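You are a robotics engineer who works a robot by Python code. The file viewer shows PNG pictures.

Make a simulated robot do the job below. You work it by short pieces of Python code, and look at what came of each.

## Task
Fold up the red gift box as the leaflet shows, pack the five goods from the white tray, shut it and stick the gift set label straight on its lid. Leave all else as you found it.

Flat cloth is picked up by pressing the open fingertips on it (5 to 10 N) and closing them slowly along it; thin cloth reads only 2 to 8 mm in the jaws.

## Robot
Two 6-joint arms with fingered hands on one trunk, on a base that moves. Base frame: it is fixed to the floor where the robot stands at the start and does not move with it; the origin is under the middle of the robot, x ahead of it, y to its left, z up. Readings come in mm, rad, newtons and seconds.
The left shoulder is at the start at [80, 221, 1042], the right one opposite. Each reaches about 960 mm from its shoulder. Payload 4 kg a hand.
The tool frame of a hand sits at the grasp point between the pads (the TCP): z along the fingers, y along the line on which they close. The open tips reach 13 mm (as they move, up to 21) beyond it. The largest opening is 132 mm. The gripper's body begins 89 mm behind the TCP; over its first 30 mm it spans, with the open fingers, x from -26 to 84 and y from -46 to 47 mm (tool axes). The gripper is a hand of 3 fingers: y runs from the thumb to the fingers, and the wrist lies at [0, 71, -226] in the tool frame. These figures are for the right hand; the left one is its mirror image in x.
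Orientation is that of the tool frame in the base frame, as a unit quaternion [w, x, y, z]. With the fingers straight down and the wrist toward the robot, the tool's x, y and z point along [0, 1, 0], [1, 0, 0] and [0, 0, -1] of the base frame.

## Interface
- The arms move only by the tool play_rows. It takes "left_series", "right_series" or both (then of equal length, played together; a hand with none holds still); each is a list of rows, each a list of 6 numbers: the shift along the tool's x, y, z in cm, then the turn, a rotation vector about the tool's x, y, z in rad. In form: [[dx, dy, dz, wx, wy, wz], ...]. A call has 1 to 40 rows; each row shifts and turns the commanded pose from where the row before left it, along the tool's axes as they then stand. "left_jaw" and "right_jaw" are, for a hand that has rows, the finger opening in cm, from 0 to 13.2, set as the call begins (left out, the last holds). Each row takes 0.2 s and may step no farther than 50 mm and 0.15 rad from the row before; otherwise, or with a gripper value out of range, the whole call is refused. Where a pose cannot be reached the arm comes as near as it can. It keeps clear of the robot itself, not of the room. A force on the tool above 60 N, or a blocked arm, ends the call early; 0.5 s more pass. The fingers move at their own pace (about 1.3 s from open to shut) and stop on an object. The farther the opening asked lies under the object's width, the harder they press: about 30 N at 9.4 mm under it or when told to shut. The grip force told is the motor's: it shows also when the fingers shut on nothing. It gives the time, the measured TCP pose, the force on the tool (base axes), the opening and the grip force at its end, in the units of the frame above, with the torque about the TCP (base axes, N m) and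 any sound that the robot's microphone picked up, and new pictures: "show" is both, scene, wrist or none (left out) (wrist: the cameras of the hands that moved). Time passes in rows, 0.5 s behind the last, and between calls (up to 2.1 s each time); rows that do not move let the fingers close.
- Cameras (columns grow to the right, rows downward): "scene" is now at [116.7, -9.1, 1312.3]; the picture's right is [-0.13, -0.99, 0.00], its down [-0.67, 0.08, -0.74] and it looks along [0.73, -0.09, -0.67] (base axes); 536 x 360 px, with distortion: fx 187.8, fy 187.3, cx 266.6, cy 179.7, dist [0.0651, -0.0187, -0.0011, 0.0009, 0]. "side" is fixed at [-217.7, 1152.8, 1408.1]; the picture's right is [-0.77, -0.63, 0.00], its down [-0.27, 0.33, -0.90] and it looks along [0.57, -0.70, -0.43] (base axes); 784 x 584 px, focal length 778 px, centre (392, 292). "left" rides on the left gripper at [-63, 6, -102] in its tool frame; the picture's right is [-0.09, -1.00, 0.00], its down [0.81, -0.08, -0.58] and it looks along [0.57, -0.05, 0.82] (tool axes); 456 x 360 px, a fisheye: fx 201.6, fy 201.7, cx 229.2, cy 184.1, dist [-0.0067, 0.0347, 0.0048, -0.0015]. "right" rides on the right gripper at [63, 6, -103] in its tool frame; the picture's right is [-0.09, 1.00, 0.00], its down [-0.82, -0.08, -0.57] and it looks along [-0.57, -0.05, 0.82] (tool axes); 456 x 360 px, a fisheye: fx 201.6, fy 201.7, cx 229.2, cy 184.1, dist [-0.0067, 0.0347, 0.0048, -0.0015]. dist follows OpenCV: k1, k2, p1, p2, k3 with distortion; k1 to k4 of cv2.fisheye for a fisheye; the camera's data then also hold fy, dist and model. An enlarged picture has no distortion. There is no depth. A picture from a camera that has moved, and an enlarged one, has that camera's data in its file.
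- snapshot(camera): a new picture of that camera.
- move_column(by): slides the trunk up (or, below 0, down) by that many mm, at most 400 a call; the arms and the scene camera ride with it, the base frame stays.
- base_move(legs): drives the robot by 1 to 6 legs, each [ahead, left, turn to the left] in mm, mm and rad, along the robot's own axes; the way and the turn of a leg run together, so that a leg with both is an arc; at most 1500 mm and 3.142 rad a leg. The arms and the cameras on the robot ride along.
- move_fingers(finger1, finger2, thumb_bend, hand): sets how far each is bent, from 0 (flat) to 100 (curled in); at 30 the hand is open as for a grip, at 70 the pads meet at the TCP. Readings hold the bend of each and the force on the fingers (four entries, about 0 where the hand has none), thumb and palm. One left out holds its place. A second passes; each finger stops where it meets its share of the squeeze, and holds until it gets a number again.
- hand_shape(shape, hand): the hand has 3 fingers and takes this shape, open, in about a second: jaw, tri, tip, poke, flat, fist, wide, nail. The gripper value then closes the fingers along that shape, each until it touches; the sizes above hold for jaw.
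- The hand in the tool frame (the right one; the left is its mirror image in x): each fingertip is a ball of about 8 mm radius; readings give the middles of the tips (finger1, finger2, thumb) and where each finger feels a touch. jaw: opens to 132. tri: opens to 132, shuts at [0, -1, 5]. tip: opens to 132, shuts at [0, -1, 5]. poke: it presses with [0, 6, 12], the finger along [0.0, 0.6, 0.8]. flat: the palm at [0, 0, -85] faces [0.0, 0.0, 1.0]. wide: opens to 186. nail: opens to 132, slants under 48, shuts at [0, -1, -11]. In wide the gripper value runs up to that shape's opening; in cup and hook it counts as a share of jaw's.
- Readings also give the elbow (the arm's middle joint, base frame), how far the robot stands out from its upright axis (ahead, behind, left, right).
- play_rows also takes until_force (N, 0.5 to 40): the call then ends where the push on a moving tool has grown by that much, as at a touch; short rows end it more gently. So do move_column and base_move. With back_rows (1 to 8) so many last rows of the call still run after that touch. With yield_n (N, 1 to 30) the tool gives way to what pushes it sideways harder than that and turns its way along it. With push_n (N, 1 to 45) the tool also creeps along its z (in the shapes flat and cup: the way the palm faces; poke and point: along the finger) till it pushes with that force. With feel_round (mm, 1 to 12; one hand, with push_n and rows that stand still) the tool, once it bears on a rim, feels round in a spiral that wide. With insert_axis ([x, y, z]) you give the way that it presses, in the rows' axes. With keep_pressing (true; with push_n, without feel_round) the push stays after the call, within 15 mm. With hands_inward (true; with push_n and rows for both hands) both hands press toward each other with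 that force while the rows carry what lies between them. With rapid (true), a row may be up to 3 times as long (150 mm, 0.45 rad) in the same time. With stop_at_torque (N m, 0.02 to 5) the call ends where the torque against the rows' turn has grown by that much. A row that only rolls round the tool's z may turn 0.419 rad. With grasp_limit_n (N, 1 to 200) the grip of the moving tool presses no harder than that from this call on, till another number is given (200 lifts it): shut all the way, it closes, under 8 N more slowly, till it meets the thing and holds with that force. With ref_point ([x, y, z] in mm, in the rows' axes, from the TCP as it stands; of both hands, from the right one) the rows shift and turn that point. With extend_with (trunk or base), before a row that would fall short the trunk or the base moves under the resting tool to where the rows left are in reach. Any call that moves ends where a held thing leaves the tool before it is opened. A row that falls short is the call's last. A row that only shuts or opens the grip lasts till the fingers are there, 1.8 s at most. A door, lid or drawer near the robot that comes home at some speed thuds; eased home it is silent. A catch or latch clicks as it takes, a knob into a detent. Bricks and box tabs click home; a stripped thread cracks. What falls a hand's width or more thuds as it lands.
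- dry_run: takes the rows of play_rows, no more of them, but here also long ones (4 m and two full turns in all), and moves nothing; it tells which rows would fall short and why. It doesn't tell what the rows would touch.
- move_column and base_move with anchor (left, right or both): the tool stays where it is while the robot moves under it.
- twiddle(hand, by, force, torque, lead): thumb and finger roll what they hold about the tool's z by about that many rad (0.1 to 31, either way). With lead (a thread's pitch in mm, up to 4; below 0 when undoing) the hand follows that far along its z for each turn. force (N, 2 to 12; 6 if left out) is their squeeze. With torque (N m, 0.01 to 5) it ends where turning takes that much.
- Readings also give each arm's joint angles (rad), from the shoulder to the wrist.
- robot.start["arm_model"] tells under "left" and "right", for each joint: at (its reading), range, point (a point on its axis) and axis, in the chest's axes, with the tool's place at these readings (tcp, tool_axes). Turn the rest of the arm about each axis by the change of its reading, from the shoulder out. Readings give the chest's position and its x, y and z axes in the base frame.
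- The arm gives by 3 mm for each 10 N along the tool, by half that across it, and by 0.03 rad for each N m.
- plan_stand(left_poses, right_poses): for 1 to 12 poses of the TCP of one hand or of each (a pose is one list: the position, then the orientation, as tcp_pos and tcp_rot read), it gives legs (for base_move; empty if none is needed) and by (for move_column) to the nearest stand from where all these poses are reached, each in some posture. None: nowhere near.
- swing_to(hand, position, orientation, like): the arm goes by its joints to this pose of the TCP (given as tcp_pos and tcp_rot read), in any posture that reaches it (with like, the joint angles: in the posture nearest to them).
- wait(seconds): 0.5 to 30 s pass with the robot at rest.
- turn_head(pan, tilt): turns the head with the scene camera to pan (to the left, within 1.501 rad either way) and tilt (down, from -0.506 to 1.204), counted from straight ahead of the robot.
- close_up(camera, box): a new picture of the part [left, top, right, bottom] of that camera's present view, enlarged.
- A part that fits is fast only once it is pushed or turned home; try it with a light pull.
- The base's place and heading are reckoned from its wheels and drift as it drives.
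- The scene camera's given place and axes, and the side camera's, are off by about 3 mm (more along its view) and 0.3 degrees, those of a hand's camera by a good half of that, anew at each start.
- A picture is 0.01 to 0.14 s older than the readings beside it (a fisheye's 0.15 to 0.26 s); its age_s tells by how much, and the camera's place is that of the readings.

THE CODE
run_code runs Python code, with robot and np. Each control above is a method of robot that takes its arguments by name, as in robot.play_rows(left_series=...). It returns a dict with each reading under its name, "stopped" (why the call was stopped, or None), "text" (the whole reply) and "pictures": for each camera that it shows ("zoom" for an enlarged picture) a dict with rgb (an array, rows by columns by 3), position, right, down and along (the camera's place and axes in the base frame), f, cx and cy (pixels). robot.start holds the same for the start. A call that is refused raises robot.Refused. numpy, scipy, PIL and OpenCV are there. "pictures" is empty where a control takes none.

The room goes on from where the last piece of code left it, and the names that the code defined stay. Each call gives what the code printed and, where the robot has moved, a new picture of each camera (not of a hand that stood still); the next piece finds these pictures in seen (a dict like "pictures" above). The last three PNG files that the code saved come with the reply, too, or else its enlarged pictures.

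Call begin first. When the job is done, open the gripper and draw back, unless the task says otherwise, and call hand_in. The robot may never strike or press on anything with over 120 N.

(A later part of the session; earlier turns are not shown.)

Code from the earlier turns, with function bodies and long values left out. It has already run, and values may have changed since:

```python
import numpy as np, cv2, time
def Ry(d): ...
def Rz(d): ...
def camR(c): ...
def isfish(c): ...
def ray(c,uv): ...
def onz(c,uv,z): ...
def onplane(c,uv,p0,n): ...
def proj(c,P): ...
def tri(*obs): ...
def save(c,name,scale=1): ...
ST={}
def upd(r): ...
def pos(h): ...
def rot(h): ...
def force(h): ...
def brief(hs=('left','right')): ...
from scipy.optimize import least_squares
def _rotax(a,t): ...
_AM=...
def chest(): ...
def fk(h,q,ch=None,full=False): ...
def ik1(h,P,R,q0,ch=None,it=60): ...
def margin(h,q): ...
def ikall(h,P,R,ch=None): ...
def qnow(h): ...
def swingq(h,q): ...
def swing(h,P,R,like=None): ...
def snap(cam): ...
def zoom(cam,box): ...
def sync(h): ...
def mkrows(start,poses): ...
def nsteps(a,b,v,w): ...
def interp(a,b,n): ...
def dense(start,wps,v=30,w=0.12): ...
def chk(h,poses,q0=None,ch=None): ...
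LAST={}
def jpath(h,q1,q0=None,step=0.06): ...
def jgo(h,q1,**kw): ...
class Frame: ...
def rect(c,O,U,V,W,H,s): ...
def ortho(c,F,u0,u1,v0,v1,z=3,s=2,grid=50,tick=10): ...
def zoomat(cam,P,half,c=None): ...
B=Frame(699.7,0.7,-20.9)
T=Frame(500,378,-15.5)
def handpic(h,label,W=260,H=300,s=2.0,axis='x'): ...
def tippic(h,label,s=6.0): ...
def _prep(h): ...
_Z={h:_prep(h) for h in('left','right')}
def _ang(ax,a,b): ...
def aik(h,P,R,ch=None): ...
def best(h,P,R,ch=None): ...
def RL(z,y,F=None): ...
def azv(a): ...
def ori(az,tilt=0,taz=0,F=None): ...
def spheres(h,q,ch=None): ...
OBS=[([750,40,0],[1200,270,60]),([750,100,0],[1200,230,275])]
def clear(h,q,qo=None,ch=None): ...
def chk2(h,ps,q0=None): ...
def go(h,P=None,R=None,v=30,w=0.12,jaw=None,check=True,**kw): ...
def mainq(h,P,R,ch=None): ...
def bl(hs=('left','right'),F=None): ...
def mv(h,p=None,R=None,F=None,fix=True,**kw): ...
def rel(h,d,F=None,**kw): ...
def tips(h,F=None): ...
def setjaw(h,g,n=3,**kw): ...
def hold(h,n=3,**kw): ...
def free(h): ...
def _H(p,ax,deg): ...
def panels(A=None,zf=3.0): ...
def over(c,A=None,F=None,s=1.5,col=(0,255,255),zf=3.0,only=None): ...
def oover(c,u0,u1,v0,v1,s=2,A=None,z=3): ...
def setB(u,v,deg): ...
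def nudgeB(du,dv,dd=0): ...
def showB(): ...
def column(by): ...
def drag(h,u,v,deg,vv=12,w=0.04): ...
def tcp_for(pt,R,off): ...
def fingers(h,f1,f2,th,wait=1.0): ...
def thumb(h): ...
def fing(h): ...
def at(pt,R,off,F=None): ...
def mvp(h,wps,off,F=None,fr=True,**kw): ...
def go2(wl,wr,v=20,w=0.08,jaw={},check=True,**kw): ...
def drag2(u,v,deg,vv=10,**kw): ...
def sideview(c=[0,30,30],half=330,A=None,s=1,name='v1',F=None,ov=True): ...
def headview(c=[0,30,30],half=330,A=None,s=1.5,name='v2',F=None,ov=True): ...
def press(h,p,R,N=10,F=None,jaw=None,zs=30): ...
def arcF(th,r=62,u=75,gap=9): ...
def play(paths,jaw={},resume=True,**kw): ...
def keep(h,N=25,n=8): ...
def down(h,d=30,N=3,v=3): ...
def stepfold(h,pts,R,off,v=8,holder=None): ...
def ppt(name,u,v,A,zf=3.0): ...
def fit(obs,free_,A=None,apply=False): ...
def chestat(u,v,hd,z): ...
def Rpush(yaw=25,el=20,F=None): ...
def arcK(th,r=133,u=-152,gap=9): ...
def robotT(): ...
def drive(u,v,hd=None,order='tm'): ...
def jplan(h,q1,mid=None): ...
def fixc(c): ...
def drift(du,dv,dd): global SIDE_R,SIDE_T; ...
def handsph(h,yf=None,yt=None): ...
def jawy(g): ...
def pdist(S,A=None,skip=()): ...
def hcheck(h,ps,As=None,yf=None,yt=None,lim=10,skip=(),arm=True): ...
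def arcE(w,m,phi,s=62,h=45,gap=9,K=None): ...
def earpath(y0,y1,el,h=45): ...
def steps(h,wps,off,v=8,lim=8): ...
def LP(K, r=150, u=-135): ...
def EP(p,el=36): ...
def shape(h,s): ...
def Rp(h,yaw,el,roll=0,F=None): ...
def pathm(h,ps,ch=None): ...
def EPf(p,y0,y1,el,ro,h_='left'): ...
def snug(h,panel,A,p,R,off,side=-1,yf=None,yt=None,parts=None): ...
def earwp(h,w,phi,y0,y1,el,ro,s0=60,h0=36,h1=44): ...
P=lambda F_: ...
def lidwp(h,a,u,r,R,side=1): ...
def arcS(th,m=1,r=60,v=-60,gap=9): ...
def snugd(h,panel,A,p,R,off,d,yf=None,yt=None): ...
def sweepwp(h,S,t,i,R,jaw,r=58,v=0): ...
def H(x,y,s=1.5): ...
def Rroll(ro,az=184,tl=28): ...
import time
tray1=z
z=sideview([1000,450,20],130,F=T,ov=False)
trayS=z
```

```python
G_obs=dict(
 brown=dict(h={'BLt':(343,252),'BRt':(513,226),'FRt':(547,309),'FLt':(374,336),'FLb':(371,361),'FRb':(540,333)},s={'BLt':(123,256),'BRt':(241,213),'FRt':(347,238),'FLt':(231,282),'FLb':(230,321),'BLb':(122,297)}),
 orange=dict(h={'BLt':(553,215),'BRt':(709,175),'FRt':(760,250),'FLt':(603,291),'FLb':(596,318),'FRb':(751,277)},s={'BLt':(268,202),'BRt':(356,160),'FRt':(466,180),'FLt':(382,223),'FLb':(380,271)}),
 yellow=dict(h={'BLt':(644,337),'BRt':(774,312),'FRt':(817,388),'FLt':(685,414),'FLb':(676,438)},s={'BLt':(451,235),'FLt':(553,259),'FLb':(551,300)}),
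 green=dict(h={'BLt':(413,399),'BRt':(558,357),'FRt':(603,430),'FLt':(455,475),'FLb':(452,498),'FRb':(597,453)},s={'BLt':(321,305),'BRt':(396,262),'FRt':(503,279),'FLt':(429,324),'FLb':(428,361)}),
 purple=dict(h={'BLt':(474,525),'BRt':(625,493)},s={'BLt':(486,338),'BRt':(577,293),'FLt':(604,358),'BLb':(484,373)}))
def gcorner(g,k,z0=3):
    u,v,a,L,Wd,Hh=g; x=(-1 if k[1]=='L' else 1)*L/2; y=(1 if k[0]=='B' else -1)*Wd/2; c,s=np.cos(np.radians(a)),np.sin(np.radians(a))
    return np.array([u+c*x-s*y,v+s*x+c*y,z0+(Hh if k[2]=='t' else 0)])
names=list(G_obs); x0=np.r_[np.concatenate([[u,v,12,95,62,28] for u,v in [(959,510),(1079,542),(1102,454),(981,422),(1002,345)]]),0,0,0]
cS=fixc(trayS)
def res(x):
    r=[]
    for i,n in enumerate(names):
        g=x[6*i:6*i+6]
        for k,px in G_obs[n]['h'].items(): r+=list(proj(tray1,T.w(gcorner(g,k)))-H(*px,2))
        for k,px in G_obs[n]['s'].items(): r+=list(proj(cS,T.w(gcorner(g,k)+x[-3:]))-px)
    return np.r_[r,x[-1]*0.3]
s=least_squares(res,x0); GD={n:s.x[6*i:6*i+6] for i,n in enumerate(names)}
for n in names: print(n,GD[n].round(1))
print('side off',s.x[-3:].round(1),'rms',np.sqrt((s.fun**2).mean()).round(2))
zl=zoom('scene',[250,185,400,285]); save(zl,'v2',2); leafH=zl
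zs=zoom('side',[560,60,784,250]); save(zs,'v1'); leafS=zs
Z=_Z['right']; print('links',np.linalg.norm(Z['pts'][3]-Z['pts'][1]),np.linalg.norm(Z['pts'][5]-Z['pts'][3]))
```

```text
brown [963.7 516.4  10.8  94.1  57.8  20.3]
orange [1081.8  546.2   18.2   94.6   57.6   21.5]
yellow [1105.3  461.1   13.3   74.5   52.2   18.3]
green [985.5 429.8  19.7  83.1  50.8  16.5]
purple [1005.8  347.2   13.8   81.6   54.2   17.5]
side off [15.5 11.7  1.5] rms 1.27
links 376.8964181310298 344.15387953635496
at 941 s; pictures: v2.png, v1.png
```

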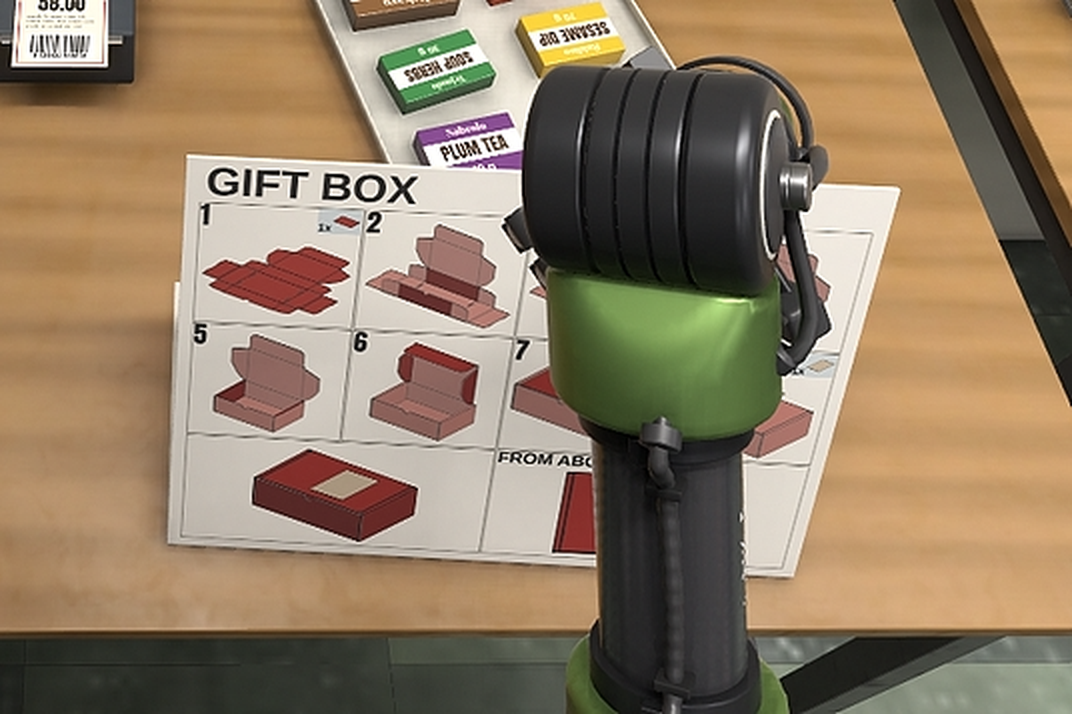

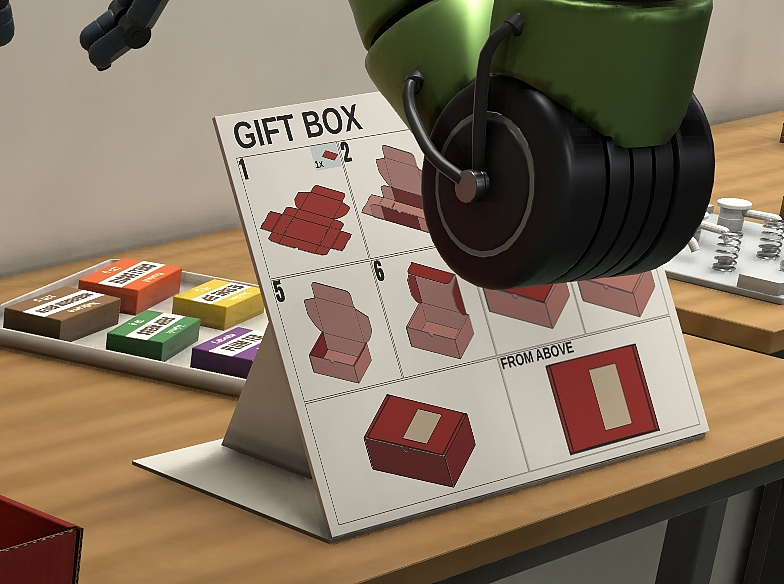

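```python
for nm,ph,psd in [('TL',(187,155),(214,116)),('BL',(168,545),(333,538)),('BR',(793,577),(708,430))]:
    p,e=tri((leafH,H(*ph,2)),(fixc(leafS),psd)); print(nm,T.l(p).round(),e,'| z-fixed',T.l(onz(leafH,H(*ph,2),1066 if nm[0]=='T' else 803)).round())
print('TR',T.l(onz(leafH,H(899,187,2),1066)).round(),'foot',T.l(onz(leafH,H(175,283,2),803)).round(),T.l(onz(fixc(leafS),(133,461),803)).round(),T.l(onz(fixc(leafS),(222,446),803)).round())
print('table front',T.l(onz(leafH,H(100,630,2),800)).round(),T.l(onz(leafH,H(1000,628,2),800)).round())
print(_AM['right']['rng'].T, ST['trunk travel left (down, up)'])
print([ (n,T.l(gcorner(GD[n],'FLt')).round()) for n in []])
print('tray rim',[T.l(onz(tray1,H(*p,2),820)).round() for p in [(285,242),(727,147),(425,577),(897,422)]])
```

```text
TL [760. 199. 268.] [0.3, 0.3] | z-fixed [760. 200. 266.]
BL [752.  48.   7.] [0.4, 0.4] | z-fixed [752.  50.   3.]
BR [1167.   27.   10.] [0.7, 0.7] | z-fixed [1170.   29.    3.]
TR [1176.  178.  266.] foot [761. 241.   3.] [767. 245.   3.] [848. 230.   3.]
table front [706.  -2.   0.] [1297.   -2.    0.]
[[-1.867 -1.152  0.     0.035 -2.862 -2.007 -3.002]
 [ 1.867  2.164  0.     2.566  2.862  2.007  3.002]] [-770.0, 70.0]
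[]
tray rim [array([881., 544.,  20.]), array([1135.,  611.,   20.]), array([932., 336.,  20.]), array([1184.,  426.,   20.])]
at 941 s; pictures: none, as the robot has not moved
```

```python
src='''
LEAF=dict(O=np.array([752,49,5.]),A=np.array([416,-21,0.]),Bv=np.array([8,151,262.]))
OBS[:]=[([755,40,0],[1180,250,8]),([835,100,0],[1100,235,120]),([620,395,0],[742,550,78])]
def leafd(L):
    O,A,Bv=LEAF['O'],LEAF['A'],LEAF['Bv']; d=L-O
    a=np.clip(d@A/(A@A),0,1); b=np.clip(d@Bv/(Bv@Bv),0,1)
    return np.linalg.norm(d-a[:,None]*A-b[:,None]*Bv,axis=1)-4
def clear(h,q,qo=None,ch=None):
    S=spheres(h,q,ch); o='left' if h=='right' else 'right'; So=spheres(o,qnow(o) if qo is None else qo,ch)
    d=(np.linalg.norm(S[:,None,:3]-So[None,:,:3],axis=2)-S[:,None,3]-So[None,:,3]).min()
    L=T.l(S[:,:3]); dt=(leafd(L)-S[:,3]).min()
    for lo,hi in [([0,0,-70],[1400,675,0]),([-500,680,-500],[2000,900,2000])]+OBS:
        dd=np.linalg.norm(L-np.clip(L,lo,hi),axis=1)-S[:,3]; dt=min(dt,dd.min())
    return d,dt
def leafc(h,q,ch=None):
    S=spheres(h,q,ch); return (leafd(T.l(S[:,:3]))-S[:,3]).min()
def chestat(u,v,hd,z):
    p=T.w([u,v,0]); p[2]=z; return p,Rz(T.deg+hd)
'''
open('lib23.py','w').write(src); exec(src)
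def evalpick(h,ch,n,flip=0,zs=(15,120)):
    g=GD[n]; R=ori(180+g[2]+180*flip); m=9; c=1e3; ext=0
    for z in zs:
        s=aik(h,T.w([g[0],g[1],z]),R,ch)
        if not s: return -9,-999,None
        q=s[int(np.argmin([abs(q[4]) for q in s]))]; m=min(m,margin(h,q)); c=min(c,leafc(h,q,ch))
    return m,c,q
res_=[]
for u in (700,780,860):
  for v in (-260,-220,-180,-140):
    for zc in (1400,1460,1520,1580):
        ch=chestat(u,v,0,zc); r=[max([evalpick('right',ch,n,f)[:2]+(f,) for f in (0,1)],key=lambda t:min(t[0]*200,t[1])) for n in names]
        res_.append((min(min(t[0]*200,t[1]) for t in r),u,v,zc,[(round(t[0],2),round(t[1]),t[2]) for t in r]))
res_.sort(key=lambda t:-t[0])
for r in res_[:10]: print(r)
```

```text
(np.float64(-45.49816518986802), 860, -180, 1460, [(-0.14, -7, 0), (0.3, 24, 0), (0.21, -43, 0), (0.07, -45, 0), (-0.05, -33, 0)])
(np.float64(-48.380025150991905), 860, -140, 1460, [(-0.12, -25, 0), (0.27, -4, 0), (0.2, -48, 0), (0.05, -42, 0), (-0.07, -33, 0)])
(np.float64(-51.02374438358368), 780, -140, 1460, [(0.02, -33, 0), (0.44, 5, 0), (0.38, -51, 0), (0.24, -45, 0), (0.17, -35, 0)])
(np.float64(-54.28254660572121), 700, -140, 1400, [(0.16, -46, 0), (0.52, -36, 0), (0.48, -54, 0), (0.36, -45, 0), (0.33, -34, 0)])
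(np.float64(-55.93838096983301), 700, -180, 1400, [(0.16, -37, 0), (0.54, -4, 0), (0.47, -56, 0), (0.36, -39, 0), (0.31, -32, 0)])
(np.float64(-56.31699205298115), 860, -220, 1400, [(-0.13, -26, 0), (0.27, 5, 0), (0.17, -56, 0), (0.06, -35, 0), (-0.04, -30, 0)])
(np.float64(-56.32673718532773), 700, -140, 1460, [(0.19, -33, 0), (0.54, 18, 0), (0.54, -56, 0), (0.42, -44, 0), (0.39, -32, 0)])
(np.float64(-56.98122792737886), 780, -140, 1400, [(0.0, -47, 0), (0.38, -50, 0), (0.32, -57, 0), (0.2, -43, 0), (0.13, -30, 0)])
(np.float64(-58.23167740893092), 860, -140, 1400, [(-0.12, -52, 0), (0.23, -52, 0), (0.16, -58, 0), (0.03, -47, 0), (-0.08, -33, 0)])
(np.float64(-58.612918444796584), 780, -180, 1400, [(0.01, -38, 0), (0.39, -27, 0), (0.32, -59, 0), (0.2, -39, 0), (0.13, -30, 0)])
at 941 s; pictures: none, as the robot has not moved
```

```python
cs=fixc(snap('side')); cH=snap('scene')
p,e=tri((cH,(244,322)),(cs,(633,523))); print('estop',T.l(p).round(),e)
for px in [(738,572),(765,345),(596,530),(690,461)]: print(px,T.l(onz(cs,px,p[2]-15)).round())
save(zoom('side',[500,200,784,584]),'v1')
res_=[]
for u in (640,700,760,820,880):
  for v in (-220,-190,-160,-130):
    r=[]
    for n in names:
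        r.append(max([evalpick('right',chestat(u,v,0,zc),n,f)[:2]+(f,zc) for f in (0,1) for zc in range(1380,1590,20)],key=lambda t:min(t[0]*200,t[1])))
    res_.append((round(min(min(t[0]*200,t[1]) for t in r)),u,v,[(round(t[0],2),round(t[1]),t[2],t[3]) for t in r]))
res_.sort(key=lambda t:-t[0])
for r in res_[:10]: print(r)
```

```text
estop [ 582. -166. -531.] [1.9, 1.9]
(738, 572) [ 655. -367. -546.]
(765, 345) [1539.  114. -546.]
(596, 530) [ 517. -127. -546.]
(690, 461) [ 876.  -99. -546.]
(-14, 700, -130, [(0.26, 32, 0, 1540), (0.46, 29, 0, 1480), (0.48, 36, 0, 1560), (0.58, 13, 0, 1580), (-0.07, 49, 1, 1580)])
(-16, 640, -130, [(0.41, 36, 0, 1540), (0.31, 29, 0, 1460), (0.37, 33, 0, 1540), (0.69, 20, 0, 1580), (-0.08, 36, 1, 1560)])
(-21, 640, -160, [(0.36, 20, 0, 1500), (0.29, 16, 0, 1420), (0.52, 7, 0, 1500), (0.43, 39, 0, 1580), (-0.1, 33, 1, 1540)])
(-21, 760, -130, [(0.11, 46, 0, 1560), (0.47, 36, 0, 1500), (0.47, 44, 0, 1580), (0.41, 10, 0, 1580), (-0.11, 47, 1, 1580)])
(-24, 820, -130, [(-0.06, 33, 0, 1540), (0.33, 47, 0, 1520), (0.42, 31, 0, 1580), (0.23, 10, 0, 1580), (-0.12, 48, 1, 1580)])
(-26, 760, -160, [(0.1, 28, 0, 1520), (0.49, 19, 0, 1460), (0.37, 42, 0, 1560), (0.42, 21, 0, 1580), (-0.13, 42, 1, 1560)])
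(-26, 880, -220, [(-0.12, -4, 0, 1420), (0.24, 4, 0, 1400), (0.22, 29, 0, 1520), (0.08, 28, 0, 1540), (-0.06, -26, 0, 1580)])
(-28, 700, -190, [(0.22, 14, 0, 1480), (0.41, 4, 0, 1400), (0.5, 7, 0, 1500), (0.53, 23, 0, 1560), (0.33, -28, 0, 1420)])
(-28, 700, -160, [(0.25, 29, 0, 1520), (0.47, 14, 0, 1440), (0.37, 33, 0, 1540), (0.58, 26, 0, 1580), (0.34, -28, 0, 1420)])
(-28, 760, -220, [(0.08, -2, 0, 1440), (0.33, -1, 0, 1380), (0.32, 22, 0, 1500), (0.38, 18, 0, 1540), (0.32, -28, 0, 1580)])
at 941 s; pictures: v1.png
```

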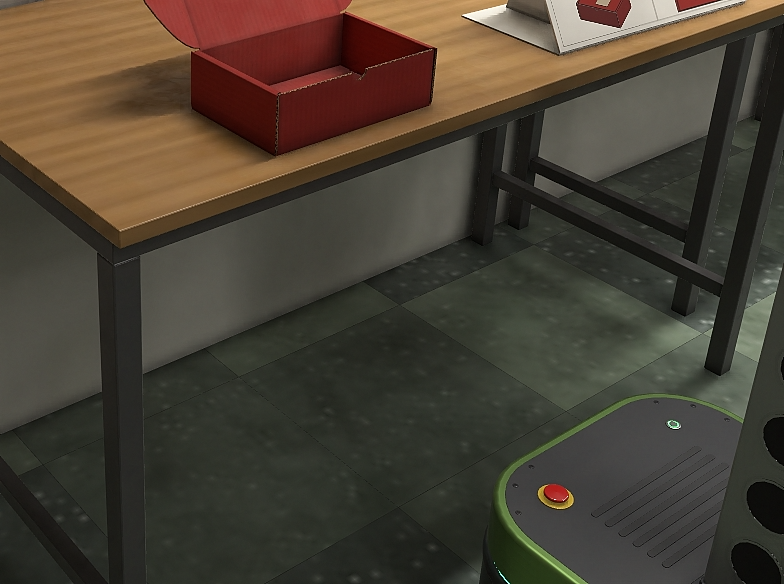

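```python
def evalpick(h,ch,n,daz=180,ro=0,zs=(15,100)):
    g=GD[n]; R=ori(daz+g[2])@Ry(ro); m=9; c=1e3
    for z in zs:
        s=aik(h,T.w([g[0],g[1],z]),R,ch)
        if not s: return -9,-999,None
        q=s[int(np.argmin([abs(q[4]) for q in s]))]; m=min(m,margin(h,q)); c=min(c,leafc(h,q,ch))
    return m,c,q
opts={n:[(180,0),(0,0)] for n in names}; opts['purple']+=[(90,0),(270,0),(270,12),(270,-12),(90,12),(90,-12)]; opts['green']+=[(90,0),(270,0)]
res_=[]; t0=time.time()
for u in (660,720,780,840):
  for v in (-130,-100,-70):
   for hd in (0,):
    r=[]
    for n in names:
        r.append(max([evalpick('right',chestat(u,v,hd,zc),n,*o)[:2]+(o,zc) for o in opts[n] for zc in range(1468,1589,15)],key=lambda t:min(t[0]*250,t[1])))
    res_.append((round(min(min(t[0]*250,t[1]) for t in r)),u,v,hd,[(round(t[0],2),round(t[1]),t[2],t[3]) for t in r]))
res_.sort(key=lambda t:-t[0])
for r in res_[:12]: print(r)
print(time.time()-t0)
```

```text
(38, 720, -100, 0, [(0.26, 42, (180, 0), 1573), (0.35, 51, (180, 0), 1528), (0.52, 44, (180, 0), 1588), (0.21, 41, (270, 0), 1558), (0.15, 42, (270, -12), 1588)])
(37, 720, -130, 0, [(0.25, 41, (180, 0), 1558), (0.28, 40, (180, 0), 1498), (0.39, 41, (180, 0), 1573), (0.44, 47, (90, 0), 1588), (0.15, 39, (270, -12), 1573)])
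(28, 660, -100, 0, [(0.4, 46, (180, 0), 1573), (0.45, 38, (180, 0), 1498), (0.4, 41, (180, 0), 1573), (0.13, 39, (270, 0), 1543), (0.16, 28, (270, 0), 1588)])
(27, 660, -130, 0, [(0.39, 33, (180, 0), 1543), (0.37, 28, (180, 0), 1468), (0.48, 27, (180, 0), 1543), (0.43, 47, (90, 0), 1588), (0.2, 45, (270, 0), 1588)])
(27, 720, -70, 0, [(0.27, 45, (180, 0), 1588), (0.33, 62, (180, 0), 1558), (0.74, 27, (180, 0), 1588), (0.25, 55, (270, 0), 1588), (0.12, 28, (270, -12), 1588)])
(18, 660, -70, 0, [(0.46, 49, (180, 0), 1588), (0.46, 51, (180, 0), 1528), (0.51, 45, (180, 0), 1588), (0.17, 52, (270, 0), 1573), (0.07, 41, (270, -12), 1588)])
(18, 780, -130, 0, [(0.07, 41, (180, 0), 1558), (0.34, 43, (180, 0), 1513), (0.42, 47, (180, 0), 1588), (0.32, 49, (90, 0), 1588), (0.2, 36, (270, -12), 1573)])
(17, 780, -100, 0, [(0.07, 42, (180, 0), 1573), (0.37, 52, (180, 0), 1543), (0.59, 29, (180, 0), 1588), (0.31, 48, (270, 0), 1573), (0.21, 36, (270, -12), 1588)])
(16, 780, -70, 0, [(0.06, 46, (180, 0), 1588), (0.33, 64, (180, 0), 1573), (0.6, 18, (180, 0), 1588), (0.31, 51, (270, 0), 1588), (0.18, 21, (270, -12), 1588)])
(-28, 840, -130, 0, [(-0.11, 33, (180, 0), 1543), (0.39, 39, (180, 0), 1513), (0.41, 39, (180, 0), 1588), (0.38, 41, (90, 0), 1573), (0.25, 46, (270, -12), 1588)])
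(-31, 840, -100, 0, [(-0.13, 46, (180, 0), 1573), (0.42, 48, (180, 0), 1543), (0.41, 23, (180, 0), 1588), (0.38, 47, (270, 0), 1573), (0.28, 33, (270, -12), 1588)])
(-34, 840, -70, 0, [(-0.14, 49, (180, 0), 1588), (0.45, 59, (180, 0), 1573), (0.41, 13, (180, 0), 1588), (0.39, 50, (270, 0), 1588), (0.26, 19, (270, -12), 1588)])
5.562307119369507
at 941 s; pictures: none, as the robot has not moved
```

```python
mv('left',[([250,60,250],ori(262,16,0))])
headview([0,30,60],220); sideview([0,30,60],220); bl()
```

```text
left p [248.7  60.1 249.5] cmd [250.  60. 250.] z [-0.    0.27 -0.96] y [ 0.99 -0.14 -0.04] F [ 0.3 -0.4  0.4] gap 44.3 gf 0.1 ff [0.0, 0.1, 0.1, 0.0, 0.0, 0.0] m 0.33
right p [964.9 115.3 357.3] cmd [966.4 115.5 358.2] z [-0.    0.28 -0.96] y [-0.86 -0.48 -0.14] F [ 0.   0.2 -0.3] gap 44.5 gf 0.0 ff [0.0, 0.1, 0.0, 0.1, 0.1, 0.0] m 0.07
at 945 s; pictures: scene, left, side, v2.png, v1.png
```

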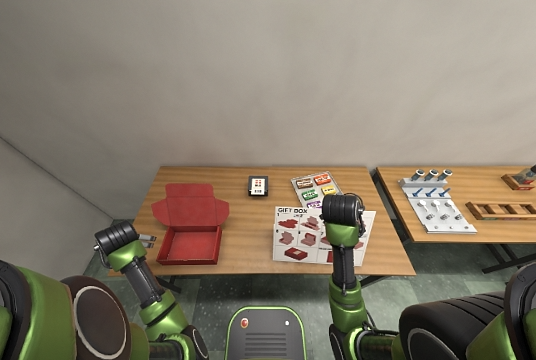

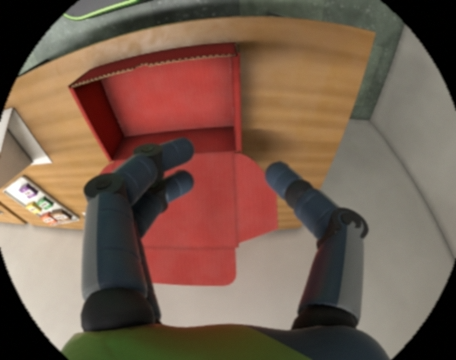

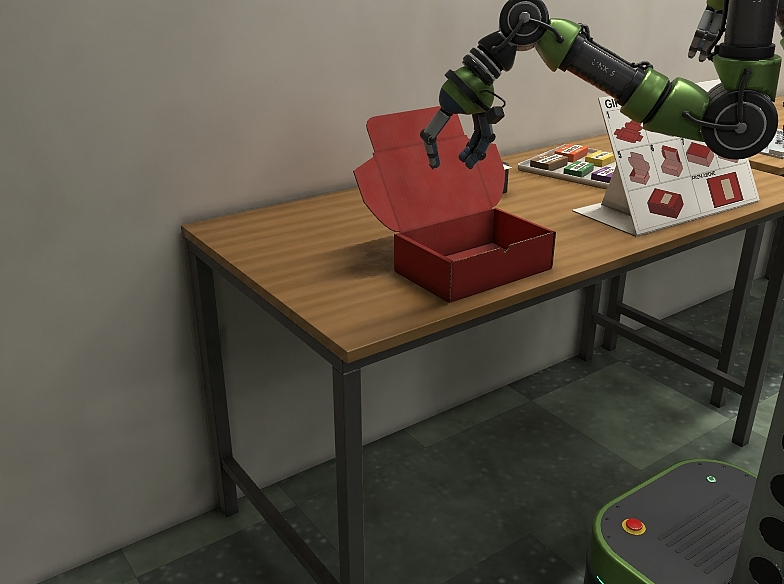

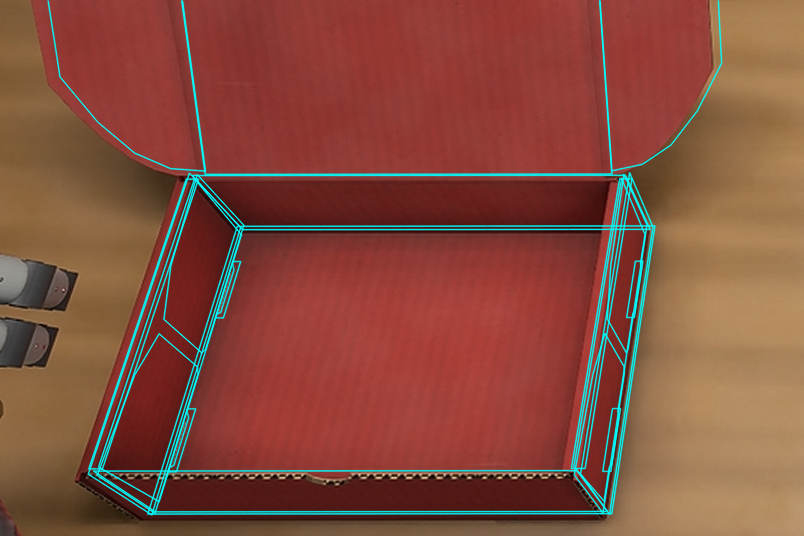

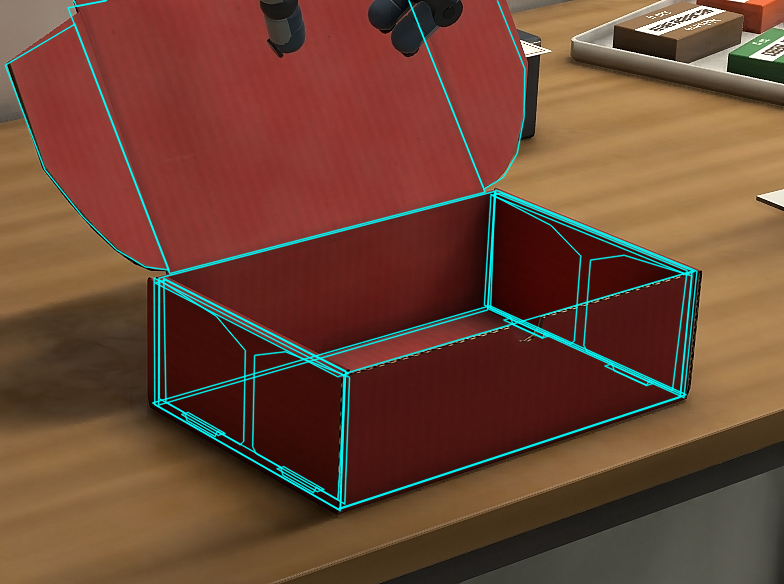

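```python
nudgeB(-2,-2); RsL=ori(270,12,0,B)
print(pathm('left',[(T.w([u,120,55]),RsL) for u in (235,330,427)])[0])
mv('left',[([-124,0,130],RsL)],F=B); mv('left',[-124,0,55],F=B,v=15); bl('left',B)
setjaw('left',0,n=8,grasp_limit_n=25); bl('left',B); sync('left')
drag('left',545,122,0,vv=10); bl('left',B)
setjaw('left',45,n=6); mv('left',[-124,0,150],None,F=B,v=20)
mv('left',[([280,-10,300],ori(255,16,0))])
headview([0,30,60],220); sideview([0,30,60],260)
```

```text
0.67
left p [-123.9    0.4   54.5] cmd [-124.   -0.   55.] z [ 0.    0.21 -0.98] y [ 1.   -0.01 -0.  ] F [-0.5 -0.9 -0.2] gap 44.3 gf 0.1 ff [0.0, 0.0, 0.1, 0.0, 0.0, 0.0] m 1.01
left p [-123.9    0.4   54.3] cmd [-124.   -0.   55.] z [ 0.    0.21 -0.98] y [ 1.   -0.01  0.  ] F [ 0.1 -0.1  0. ] gap 7.0 gf 24.8 ff [11.4, 12.2, 0.1, 0.0, 23.4, 0.1] m 1.02
left p [-125.     1.3   55.1] cmd [-123.9    0.4   54.3] z [ 0.    0.21 -0.98] y [ 1. -0. -0.] F [0.2 0.7 0.2] gap 7.0 gf 24.9 ff [11.6, 12.0, 0.0, 0.0, 23.7, 0.0] m 0.69
at 962 s; pictures: scene, left, side, v2.png, v1.png
```

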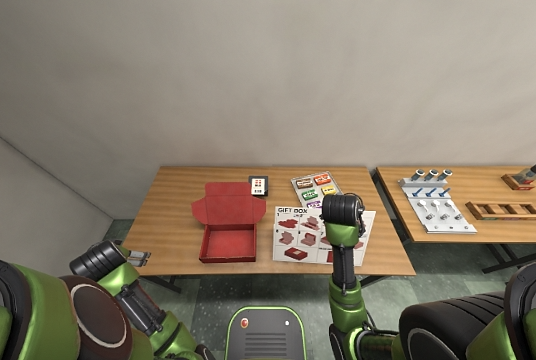

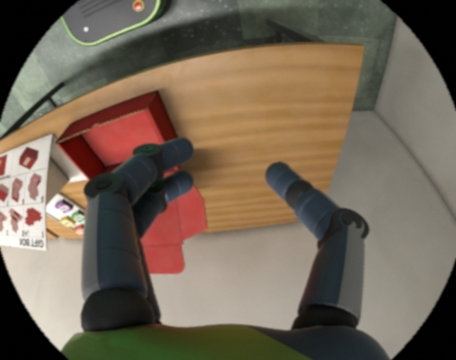

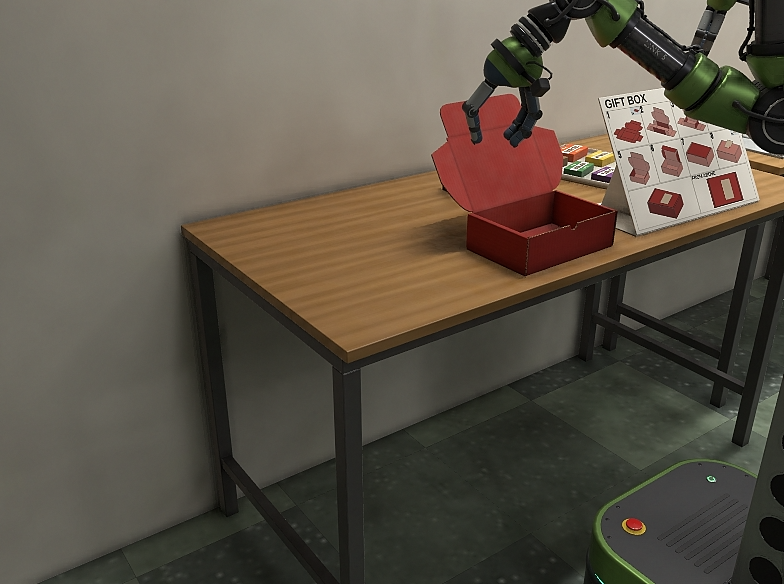

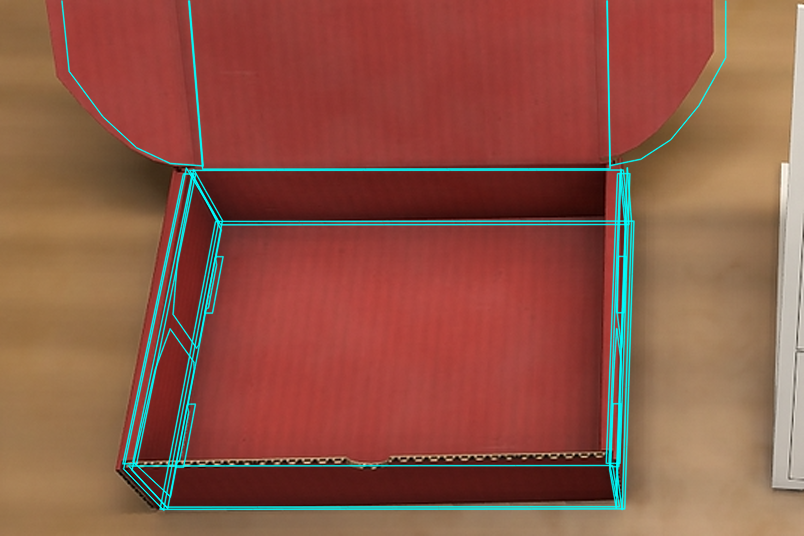

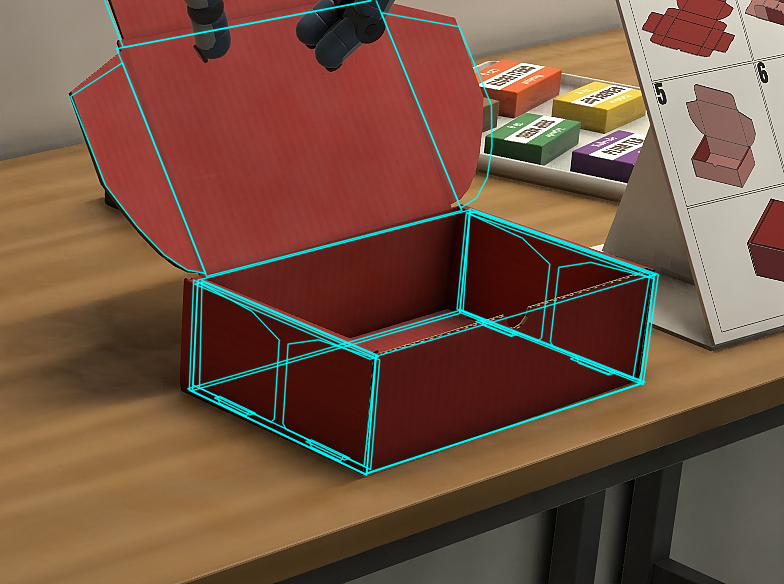

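```python
nudgeB(-2.5,2,1.3)
column(50)
print([T.l(ST[h+'_elbow']).round() for h in('left','right')])
drive(720,-115,0)
print([T.l(ST[h+'_elbow']).round() for h in('left','right')],ST['chest position'],clear('right',qnow('right')))
r=upd(robot.turn_head(pan=0,tilt=1.1))
headview([0,30,60],220); z=headview([1020,450,20],190,F=T,ov=False,s=2,name='v3'); tray2=z; bl()
```

```text
[array([ 566., -302.,  401.]), array([ 943., -235.,  390.])]
drive None [ 722.1 -111.5   -0. ]
[array([563., -92., 400.]), array([942., -32., 388.])] [204.2, -289.6, 1565.4] (np.float64(260.0605810366121), np.float64(153.32554776523722))
left p [278.2 202.4 349.1] cmd [278.5 201.8 348.7] z [-0.    0.27 -0.96] y [ 0.97 -0.25 -0.07] F [-0.3  0.4  0. ] gap 45.7 gf 0.0 ff [0.0, 0.1, 0.0, 0.0, 0.0, 0.0] m 0.06
right p [964.5 324.5 408. ] cmd [965.5 322.8 408.8] z [ 0.    0.27 -0.96] y [-0.87 -0.48 -0.14] F [0.6 0.3 0.3] gap 44.5 gf 0.1 ff [0.0, 0.0, 0.1, 0.0, 0.1, 0.1] m 0.07
at 967 s; pictures: scene, right, left, side, v2.png, v3.png
```

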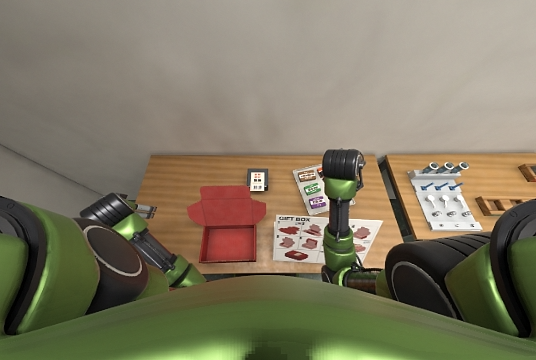

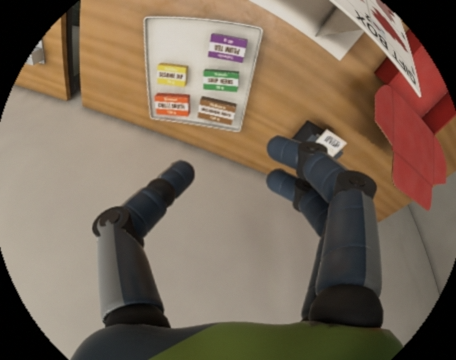

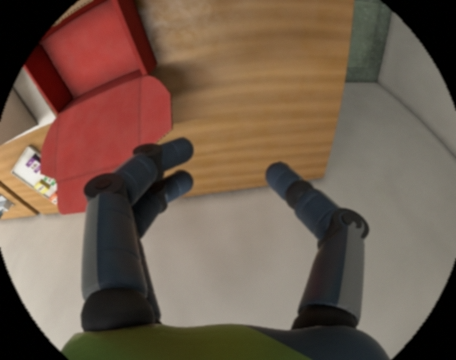

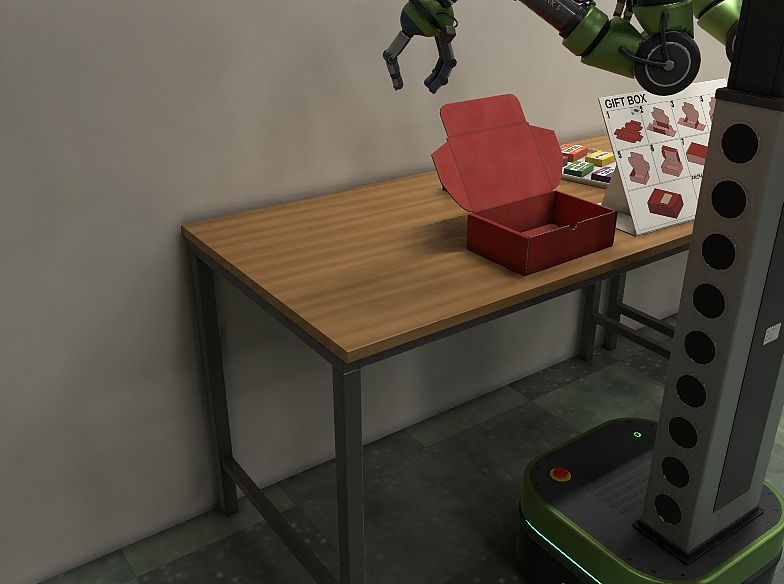

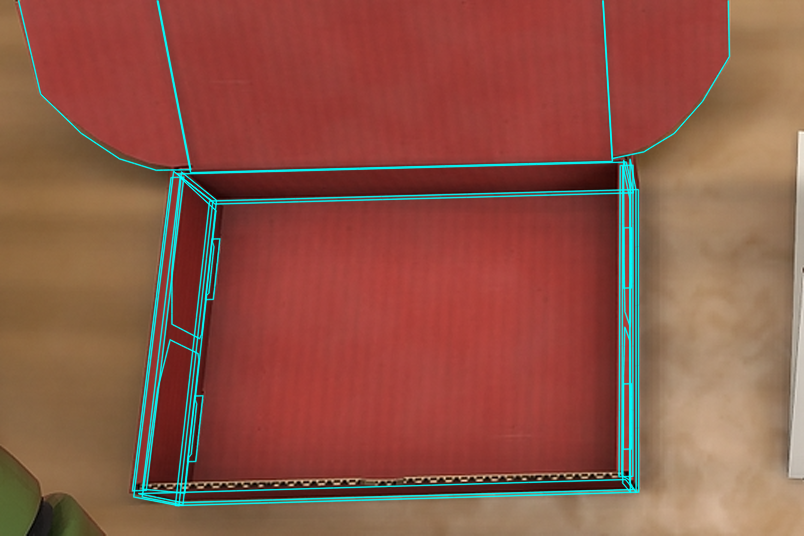

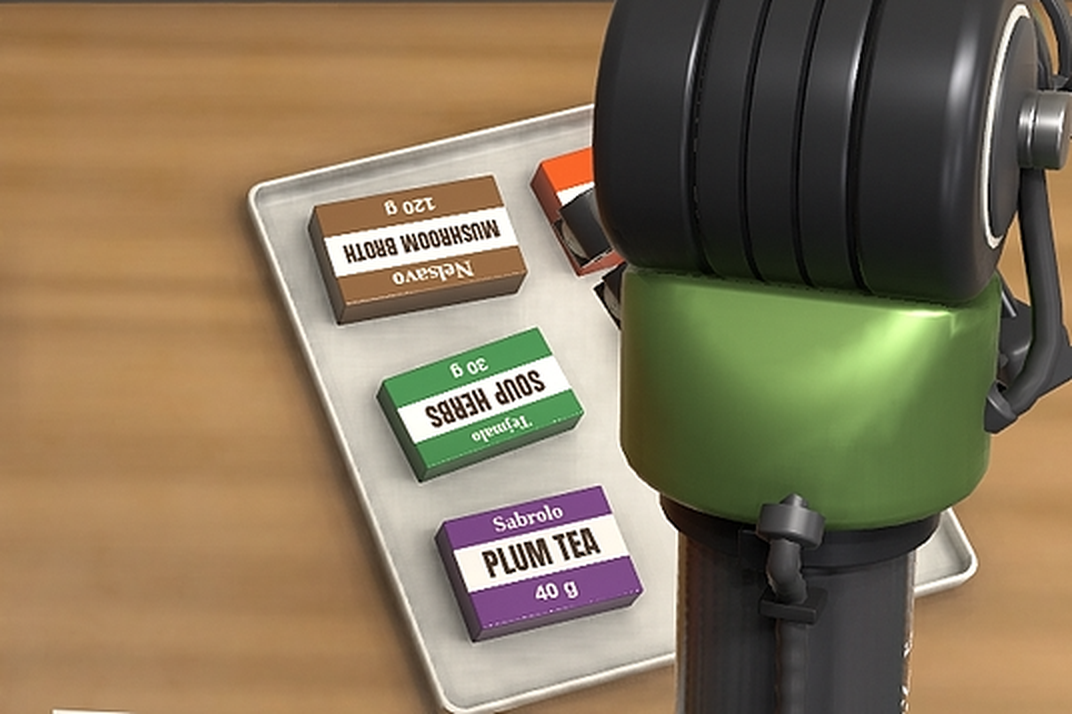

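```python
src='''
def handleaf(h,ps,yf=None,yt=None,extra=None):
    Hs,N=handsph(h,yf,yt)
    if extra is not None: Hs=np.r_[Hs,extra]
    return min((leafd(T.l(P+Hs[:,:3]@R.T))-Hs[:,3]).min() for P,R in ps)
def jmove(h,P,R,mid=None,dry=False,jaw=None,lim=25,extra=None,**kw):
    q1=mainq(h,P,R); ps=jplan(h,q1,mid); ps[-1]=(np.array(P,float),R); c=chk2(h,ps); hl=handleaf(h,ps,extra=extra)
    print(c,'hand-leaf %.0f'%hl); w=hcheck(h,ps,lim=40)
    if dry: return ps
    if c['e']>0.01 or c['arm']<10 or c['room']<lim or hl<lim or min(d for d,_,_ in w.values())<lim: raise Exception('bad path')
    free(h); return play({h:ps},{} if jaw is None else {h:jaw},**kw)
def gover(c,s=2,which=None):
    im=cv2.resize(np.ascontiguousarray(c['rgb']).astype('uint8'),None,fx=s,fy=s,interpolation=cv2.INTER_CUBIC); c=fixc(c)
    for n in (which or GD):
        for t in 'tb':
            P=np.array([gcorner(GD[n],k+t) for k in('BL','BR','FR','FL')]); Q=np.vstack([np.linspace(P[i],P[(i+1)%4],6) for i in range(4)])
            uv=(proj(c,T.w(Q))+0.5)*s-0.5
            if np.abs(uv).max()<1e4: cv2.polylines(im,[np.round(uv*16).astype('int32')],True,(0,255,255) if t=='t' else (0,0,255),1,cv2.LINE_AA,4)
    return im
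'''
open('lib24.py','w').write(src); exec(src)
g=GD['brown']; Rg=ori(180+g[2])
print(qnow('right'),mainq('right',T.w([g[0],g[1],130]),Rg))
ps=jmove('right',T.w([g[0],g[1],130]),Rg,dry=True)
print([T.l(p).round() for p,_ in ps[::6]])
```

```text
[-0.152 -0.096  0.     2.496 -0.691 -1.759 -2.218] [ 0.065  0.285  0.     1.215  0.222 -0.833  2.792]
right 51 rows; clear arm 260 room 46 tcp range [924. 339. 130.] [1045.  577.  406.]
{'e': 0.0, 'm': 0.1, 'jump': 0.12, 'arm': 260, 'room': 46, 'q': array([ 0.06,  0.29,  0.  ,  1.22,  0.22, -0.83,  2.79])} hand-leaf 168
  near: {}
[array([958., 339., 406.]), array([928., 433., 400.]), array([928., 508., 404.]), array([958., 555., 398.]), array([1000.,  576.,  368.]), array([1036.,  571.,  310.]), array([1044.,  551.,  242.]), array([1021.,  529.,  179.]), array([974., 517., 135.])]
at 967 s; pictures: none, as the robot has not moved
```

```python
jmove('right',T.w([g[0],g[1],130]),Rg); setjaw('right',68,n=4); bl('right')
c=zoom('right',[100,20,356,220]); wr=c; save(gover(c,2),'v1')
```

```text
right 51 rows; clear arm 260 room 46 tcp range [924. 339. 130.] [1045.  577.  406.]
{'e': 0.0, 'm': 0.1, 'jump': 0.12, 'arm': 260, 'room': 46, 'q': array([ 0.06,  0.29,  0.  ,  1.22,  0.22, -0.83,  2.79])} hand-leaf 168
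  near: {}
right p [963.1 517.2 128.6] cmd [963.7 516.4 130. ] z [-0. -0. -1.] y [ 0.19 -0.98  0.  ] F [0.2 0.1 0.2] gap 67.0 gf 0.0 ff [0.0, 0.1, 0.0, 0.0, 0.0, 0.1] m 0.22
at 979 s; pictures: scene, right, side, v1.png
```

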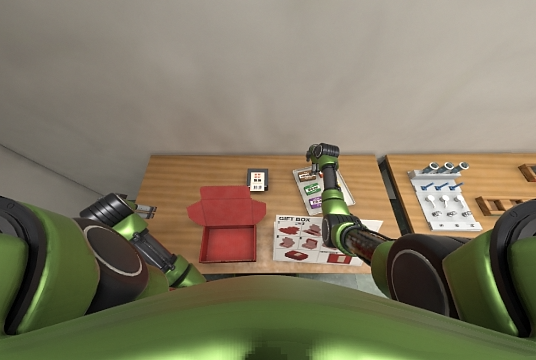

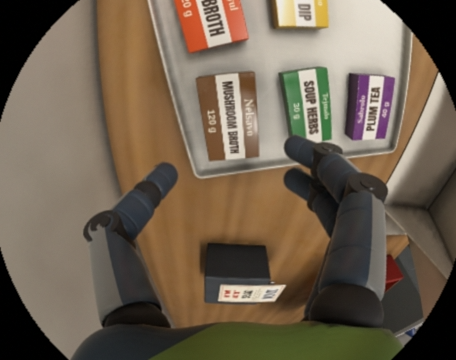

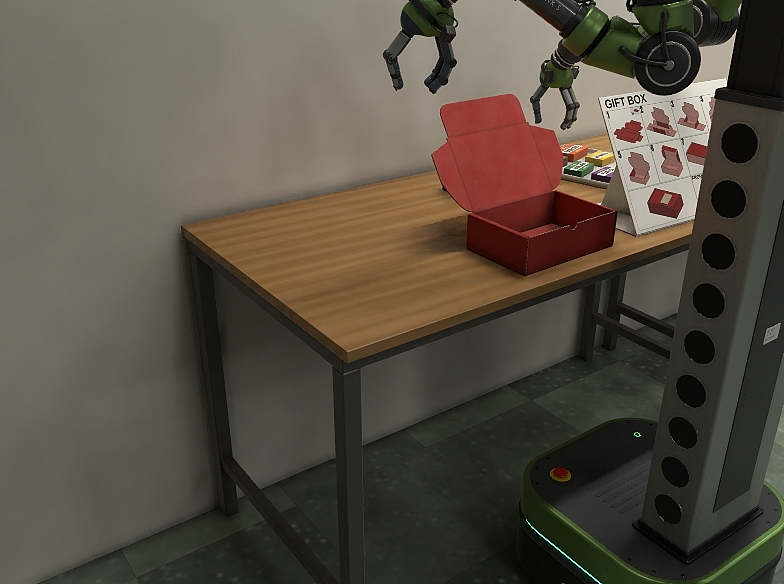

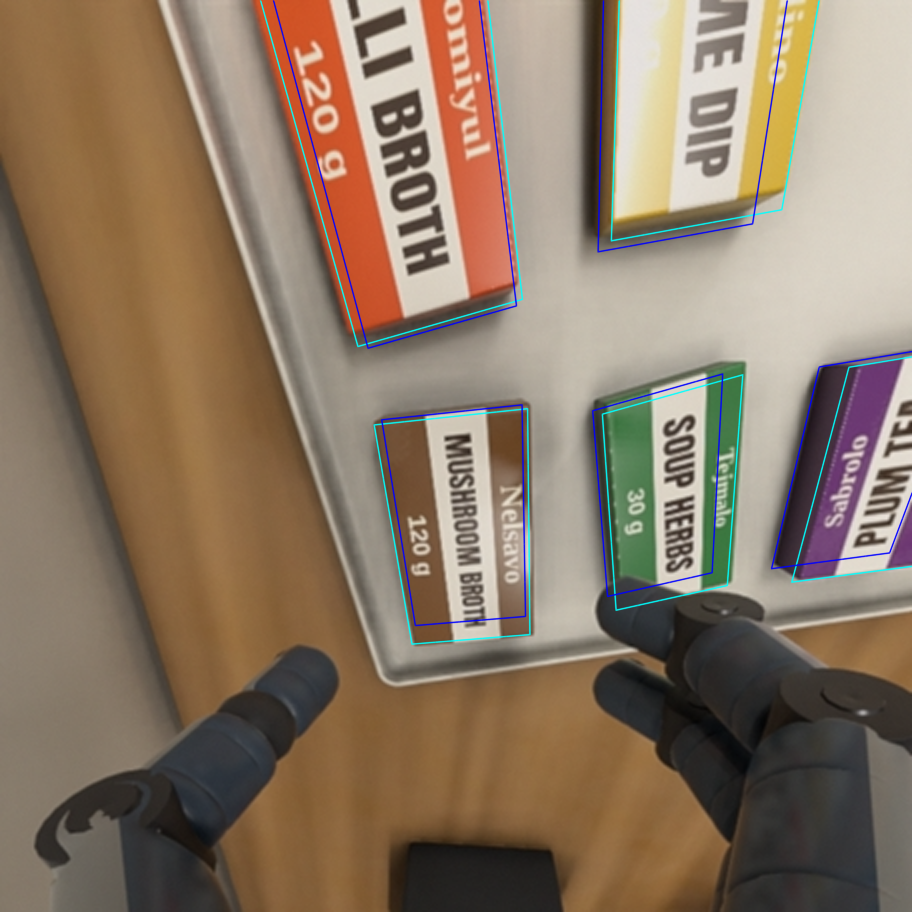

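```python
for n in ('orange','yellow','green'): GD[n][0]+=2.5
GD['brown'][0]+=1
g=GD['brown']; c0=np.array([g[0],g[1],0])+1.0*azv(180+g[2])
print(pathm('right',[(T.w(c0+[0,0,z]),Rg) for z in (40,17)]))
mv('right',c0+[0,0,50],Rg,jaw=65,v=20); hold('right',2); bl('right'); print(tips('right').round(1))
c=zoom('right',[100,40,356,240]); save(gover(c,2),'v1')
```

```text
(0.37, array([[ 0.071,  0.398,  0.   ,  0.765,  0.348, -0.509,  2.63 ],
       [ 0.071,  0.475,  0.   ,  0.556,  0.456, -0.388,  2.511]]))
right p [964.2 514.8  49.2] cmd [964.8 515.4  50. ] z [-0. -0. -1.] y [ 0.19 -0.98  0.  ] F [0.2 0.1 0.1] gap 64.1 gf 0.1 ff [0.0, 0.0, 0.0, 0.0, 0.0, 0.1] m 0.34
[[983.5 477.1  43.6]
 [960.4 473.2  44.2]
 [956.5 554.9  44.9]]
at 981 s; pictures: scene, right, side, v1.png
```

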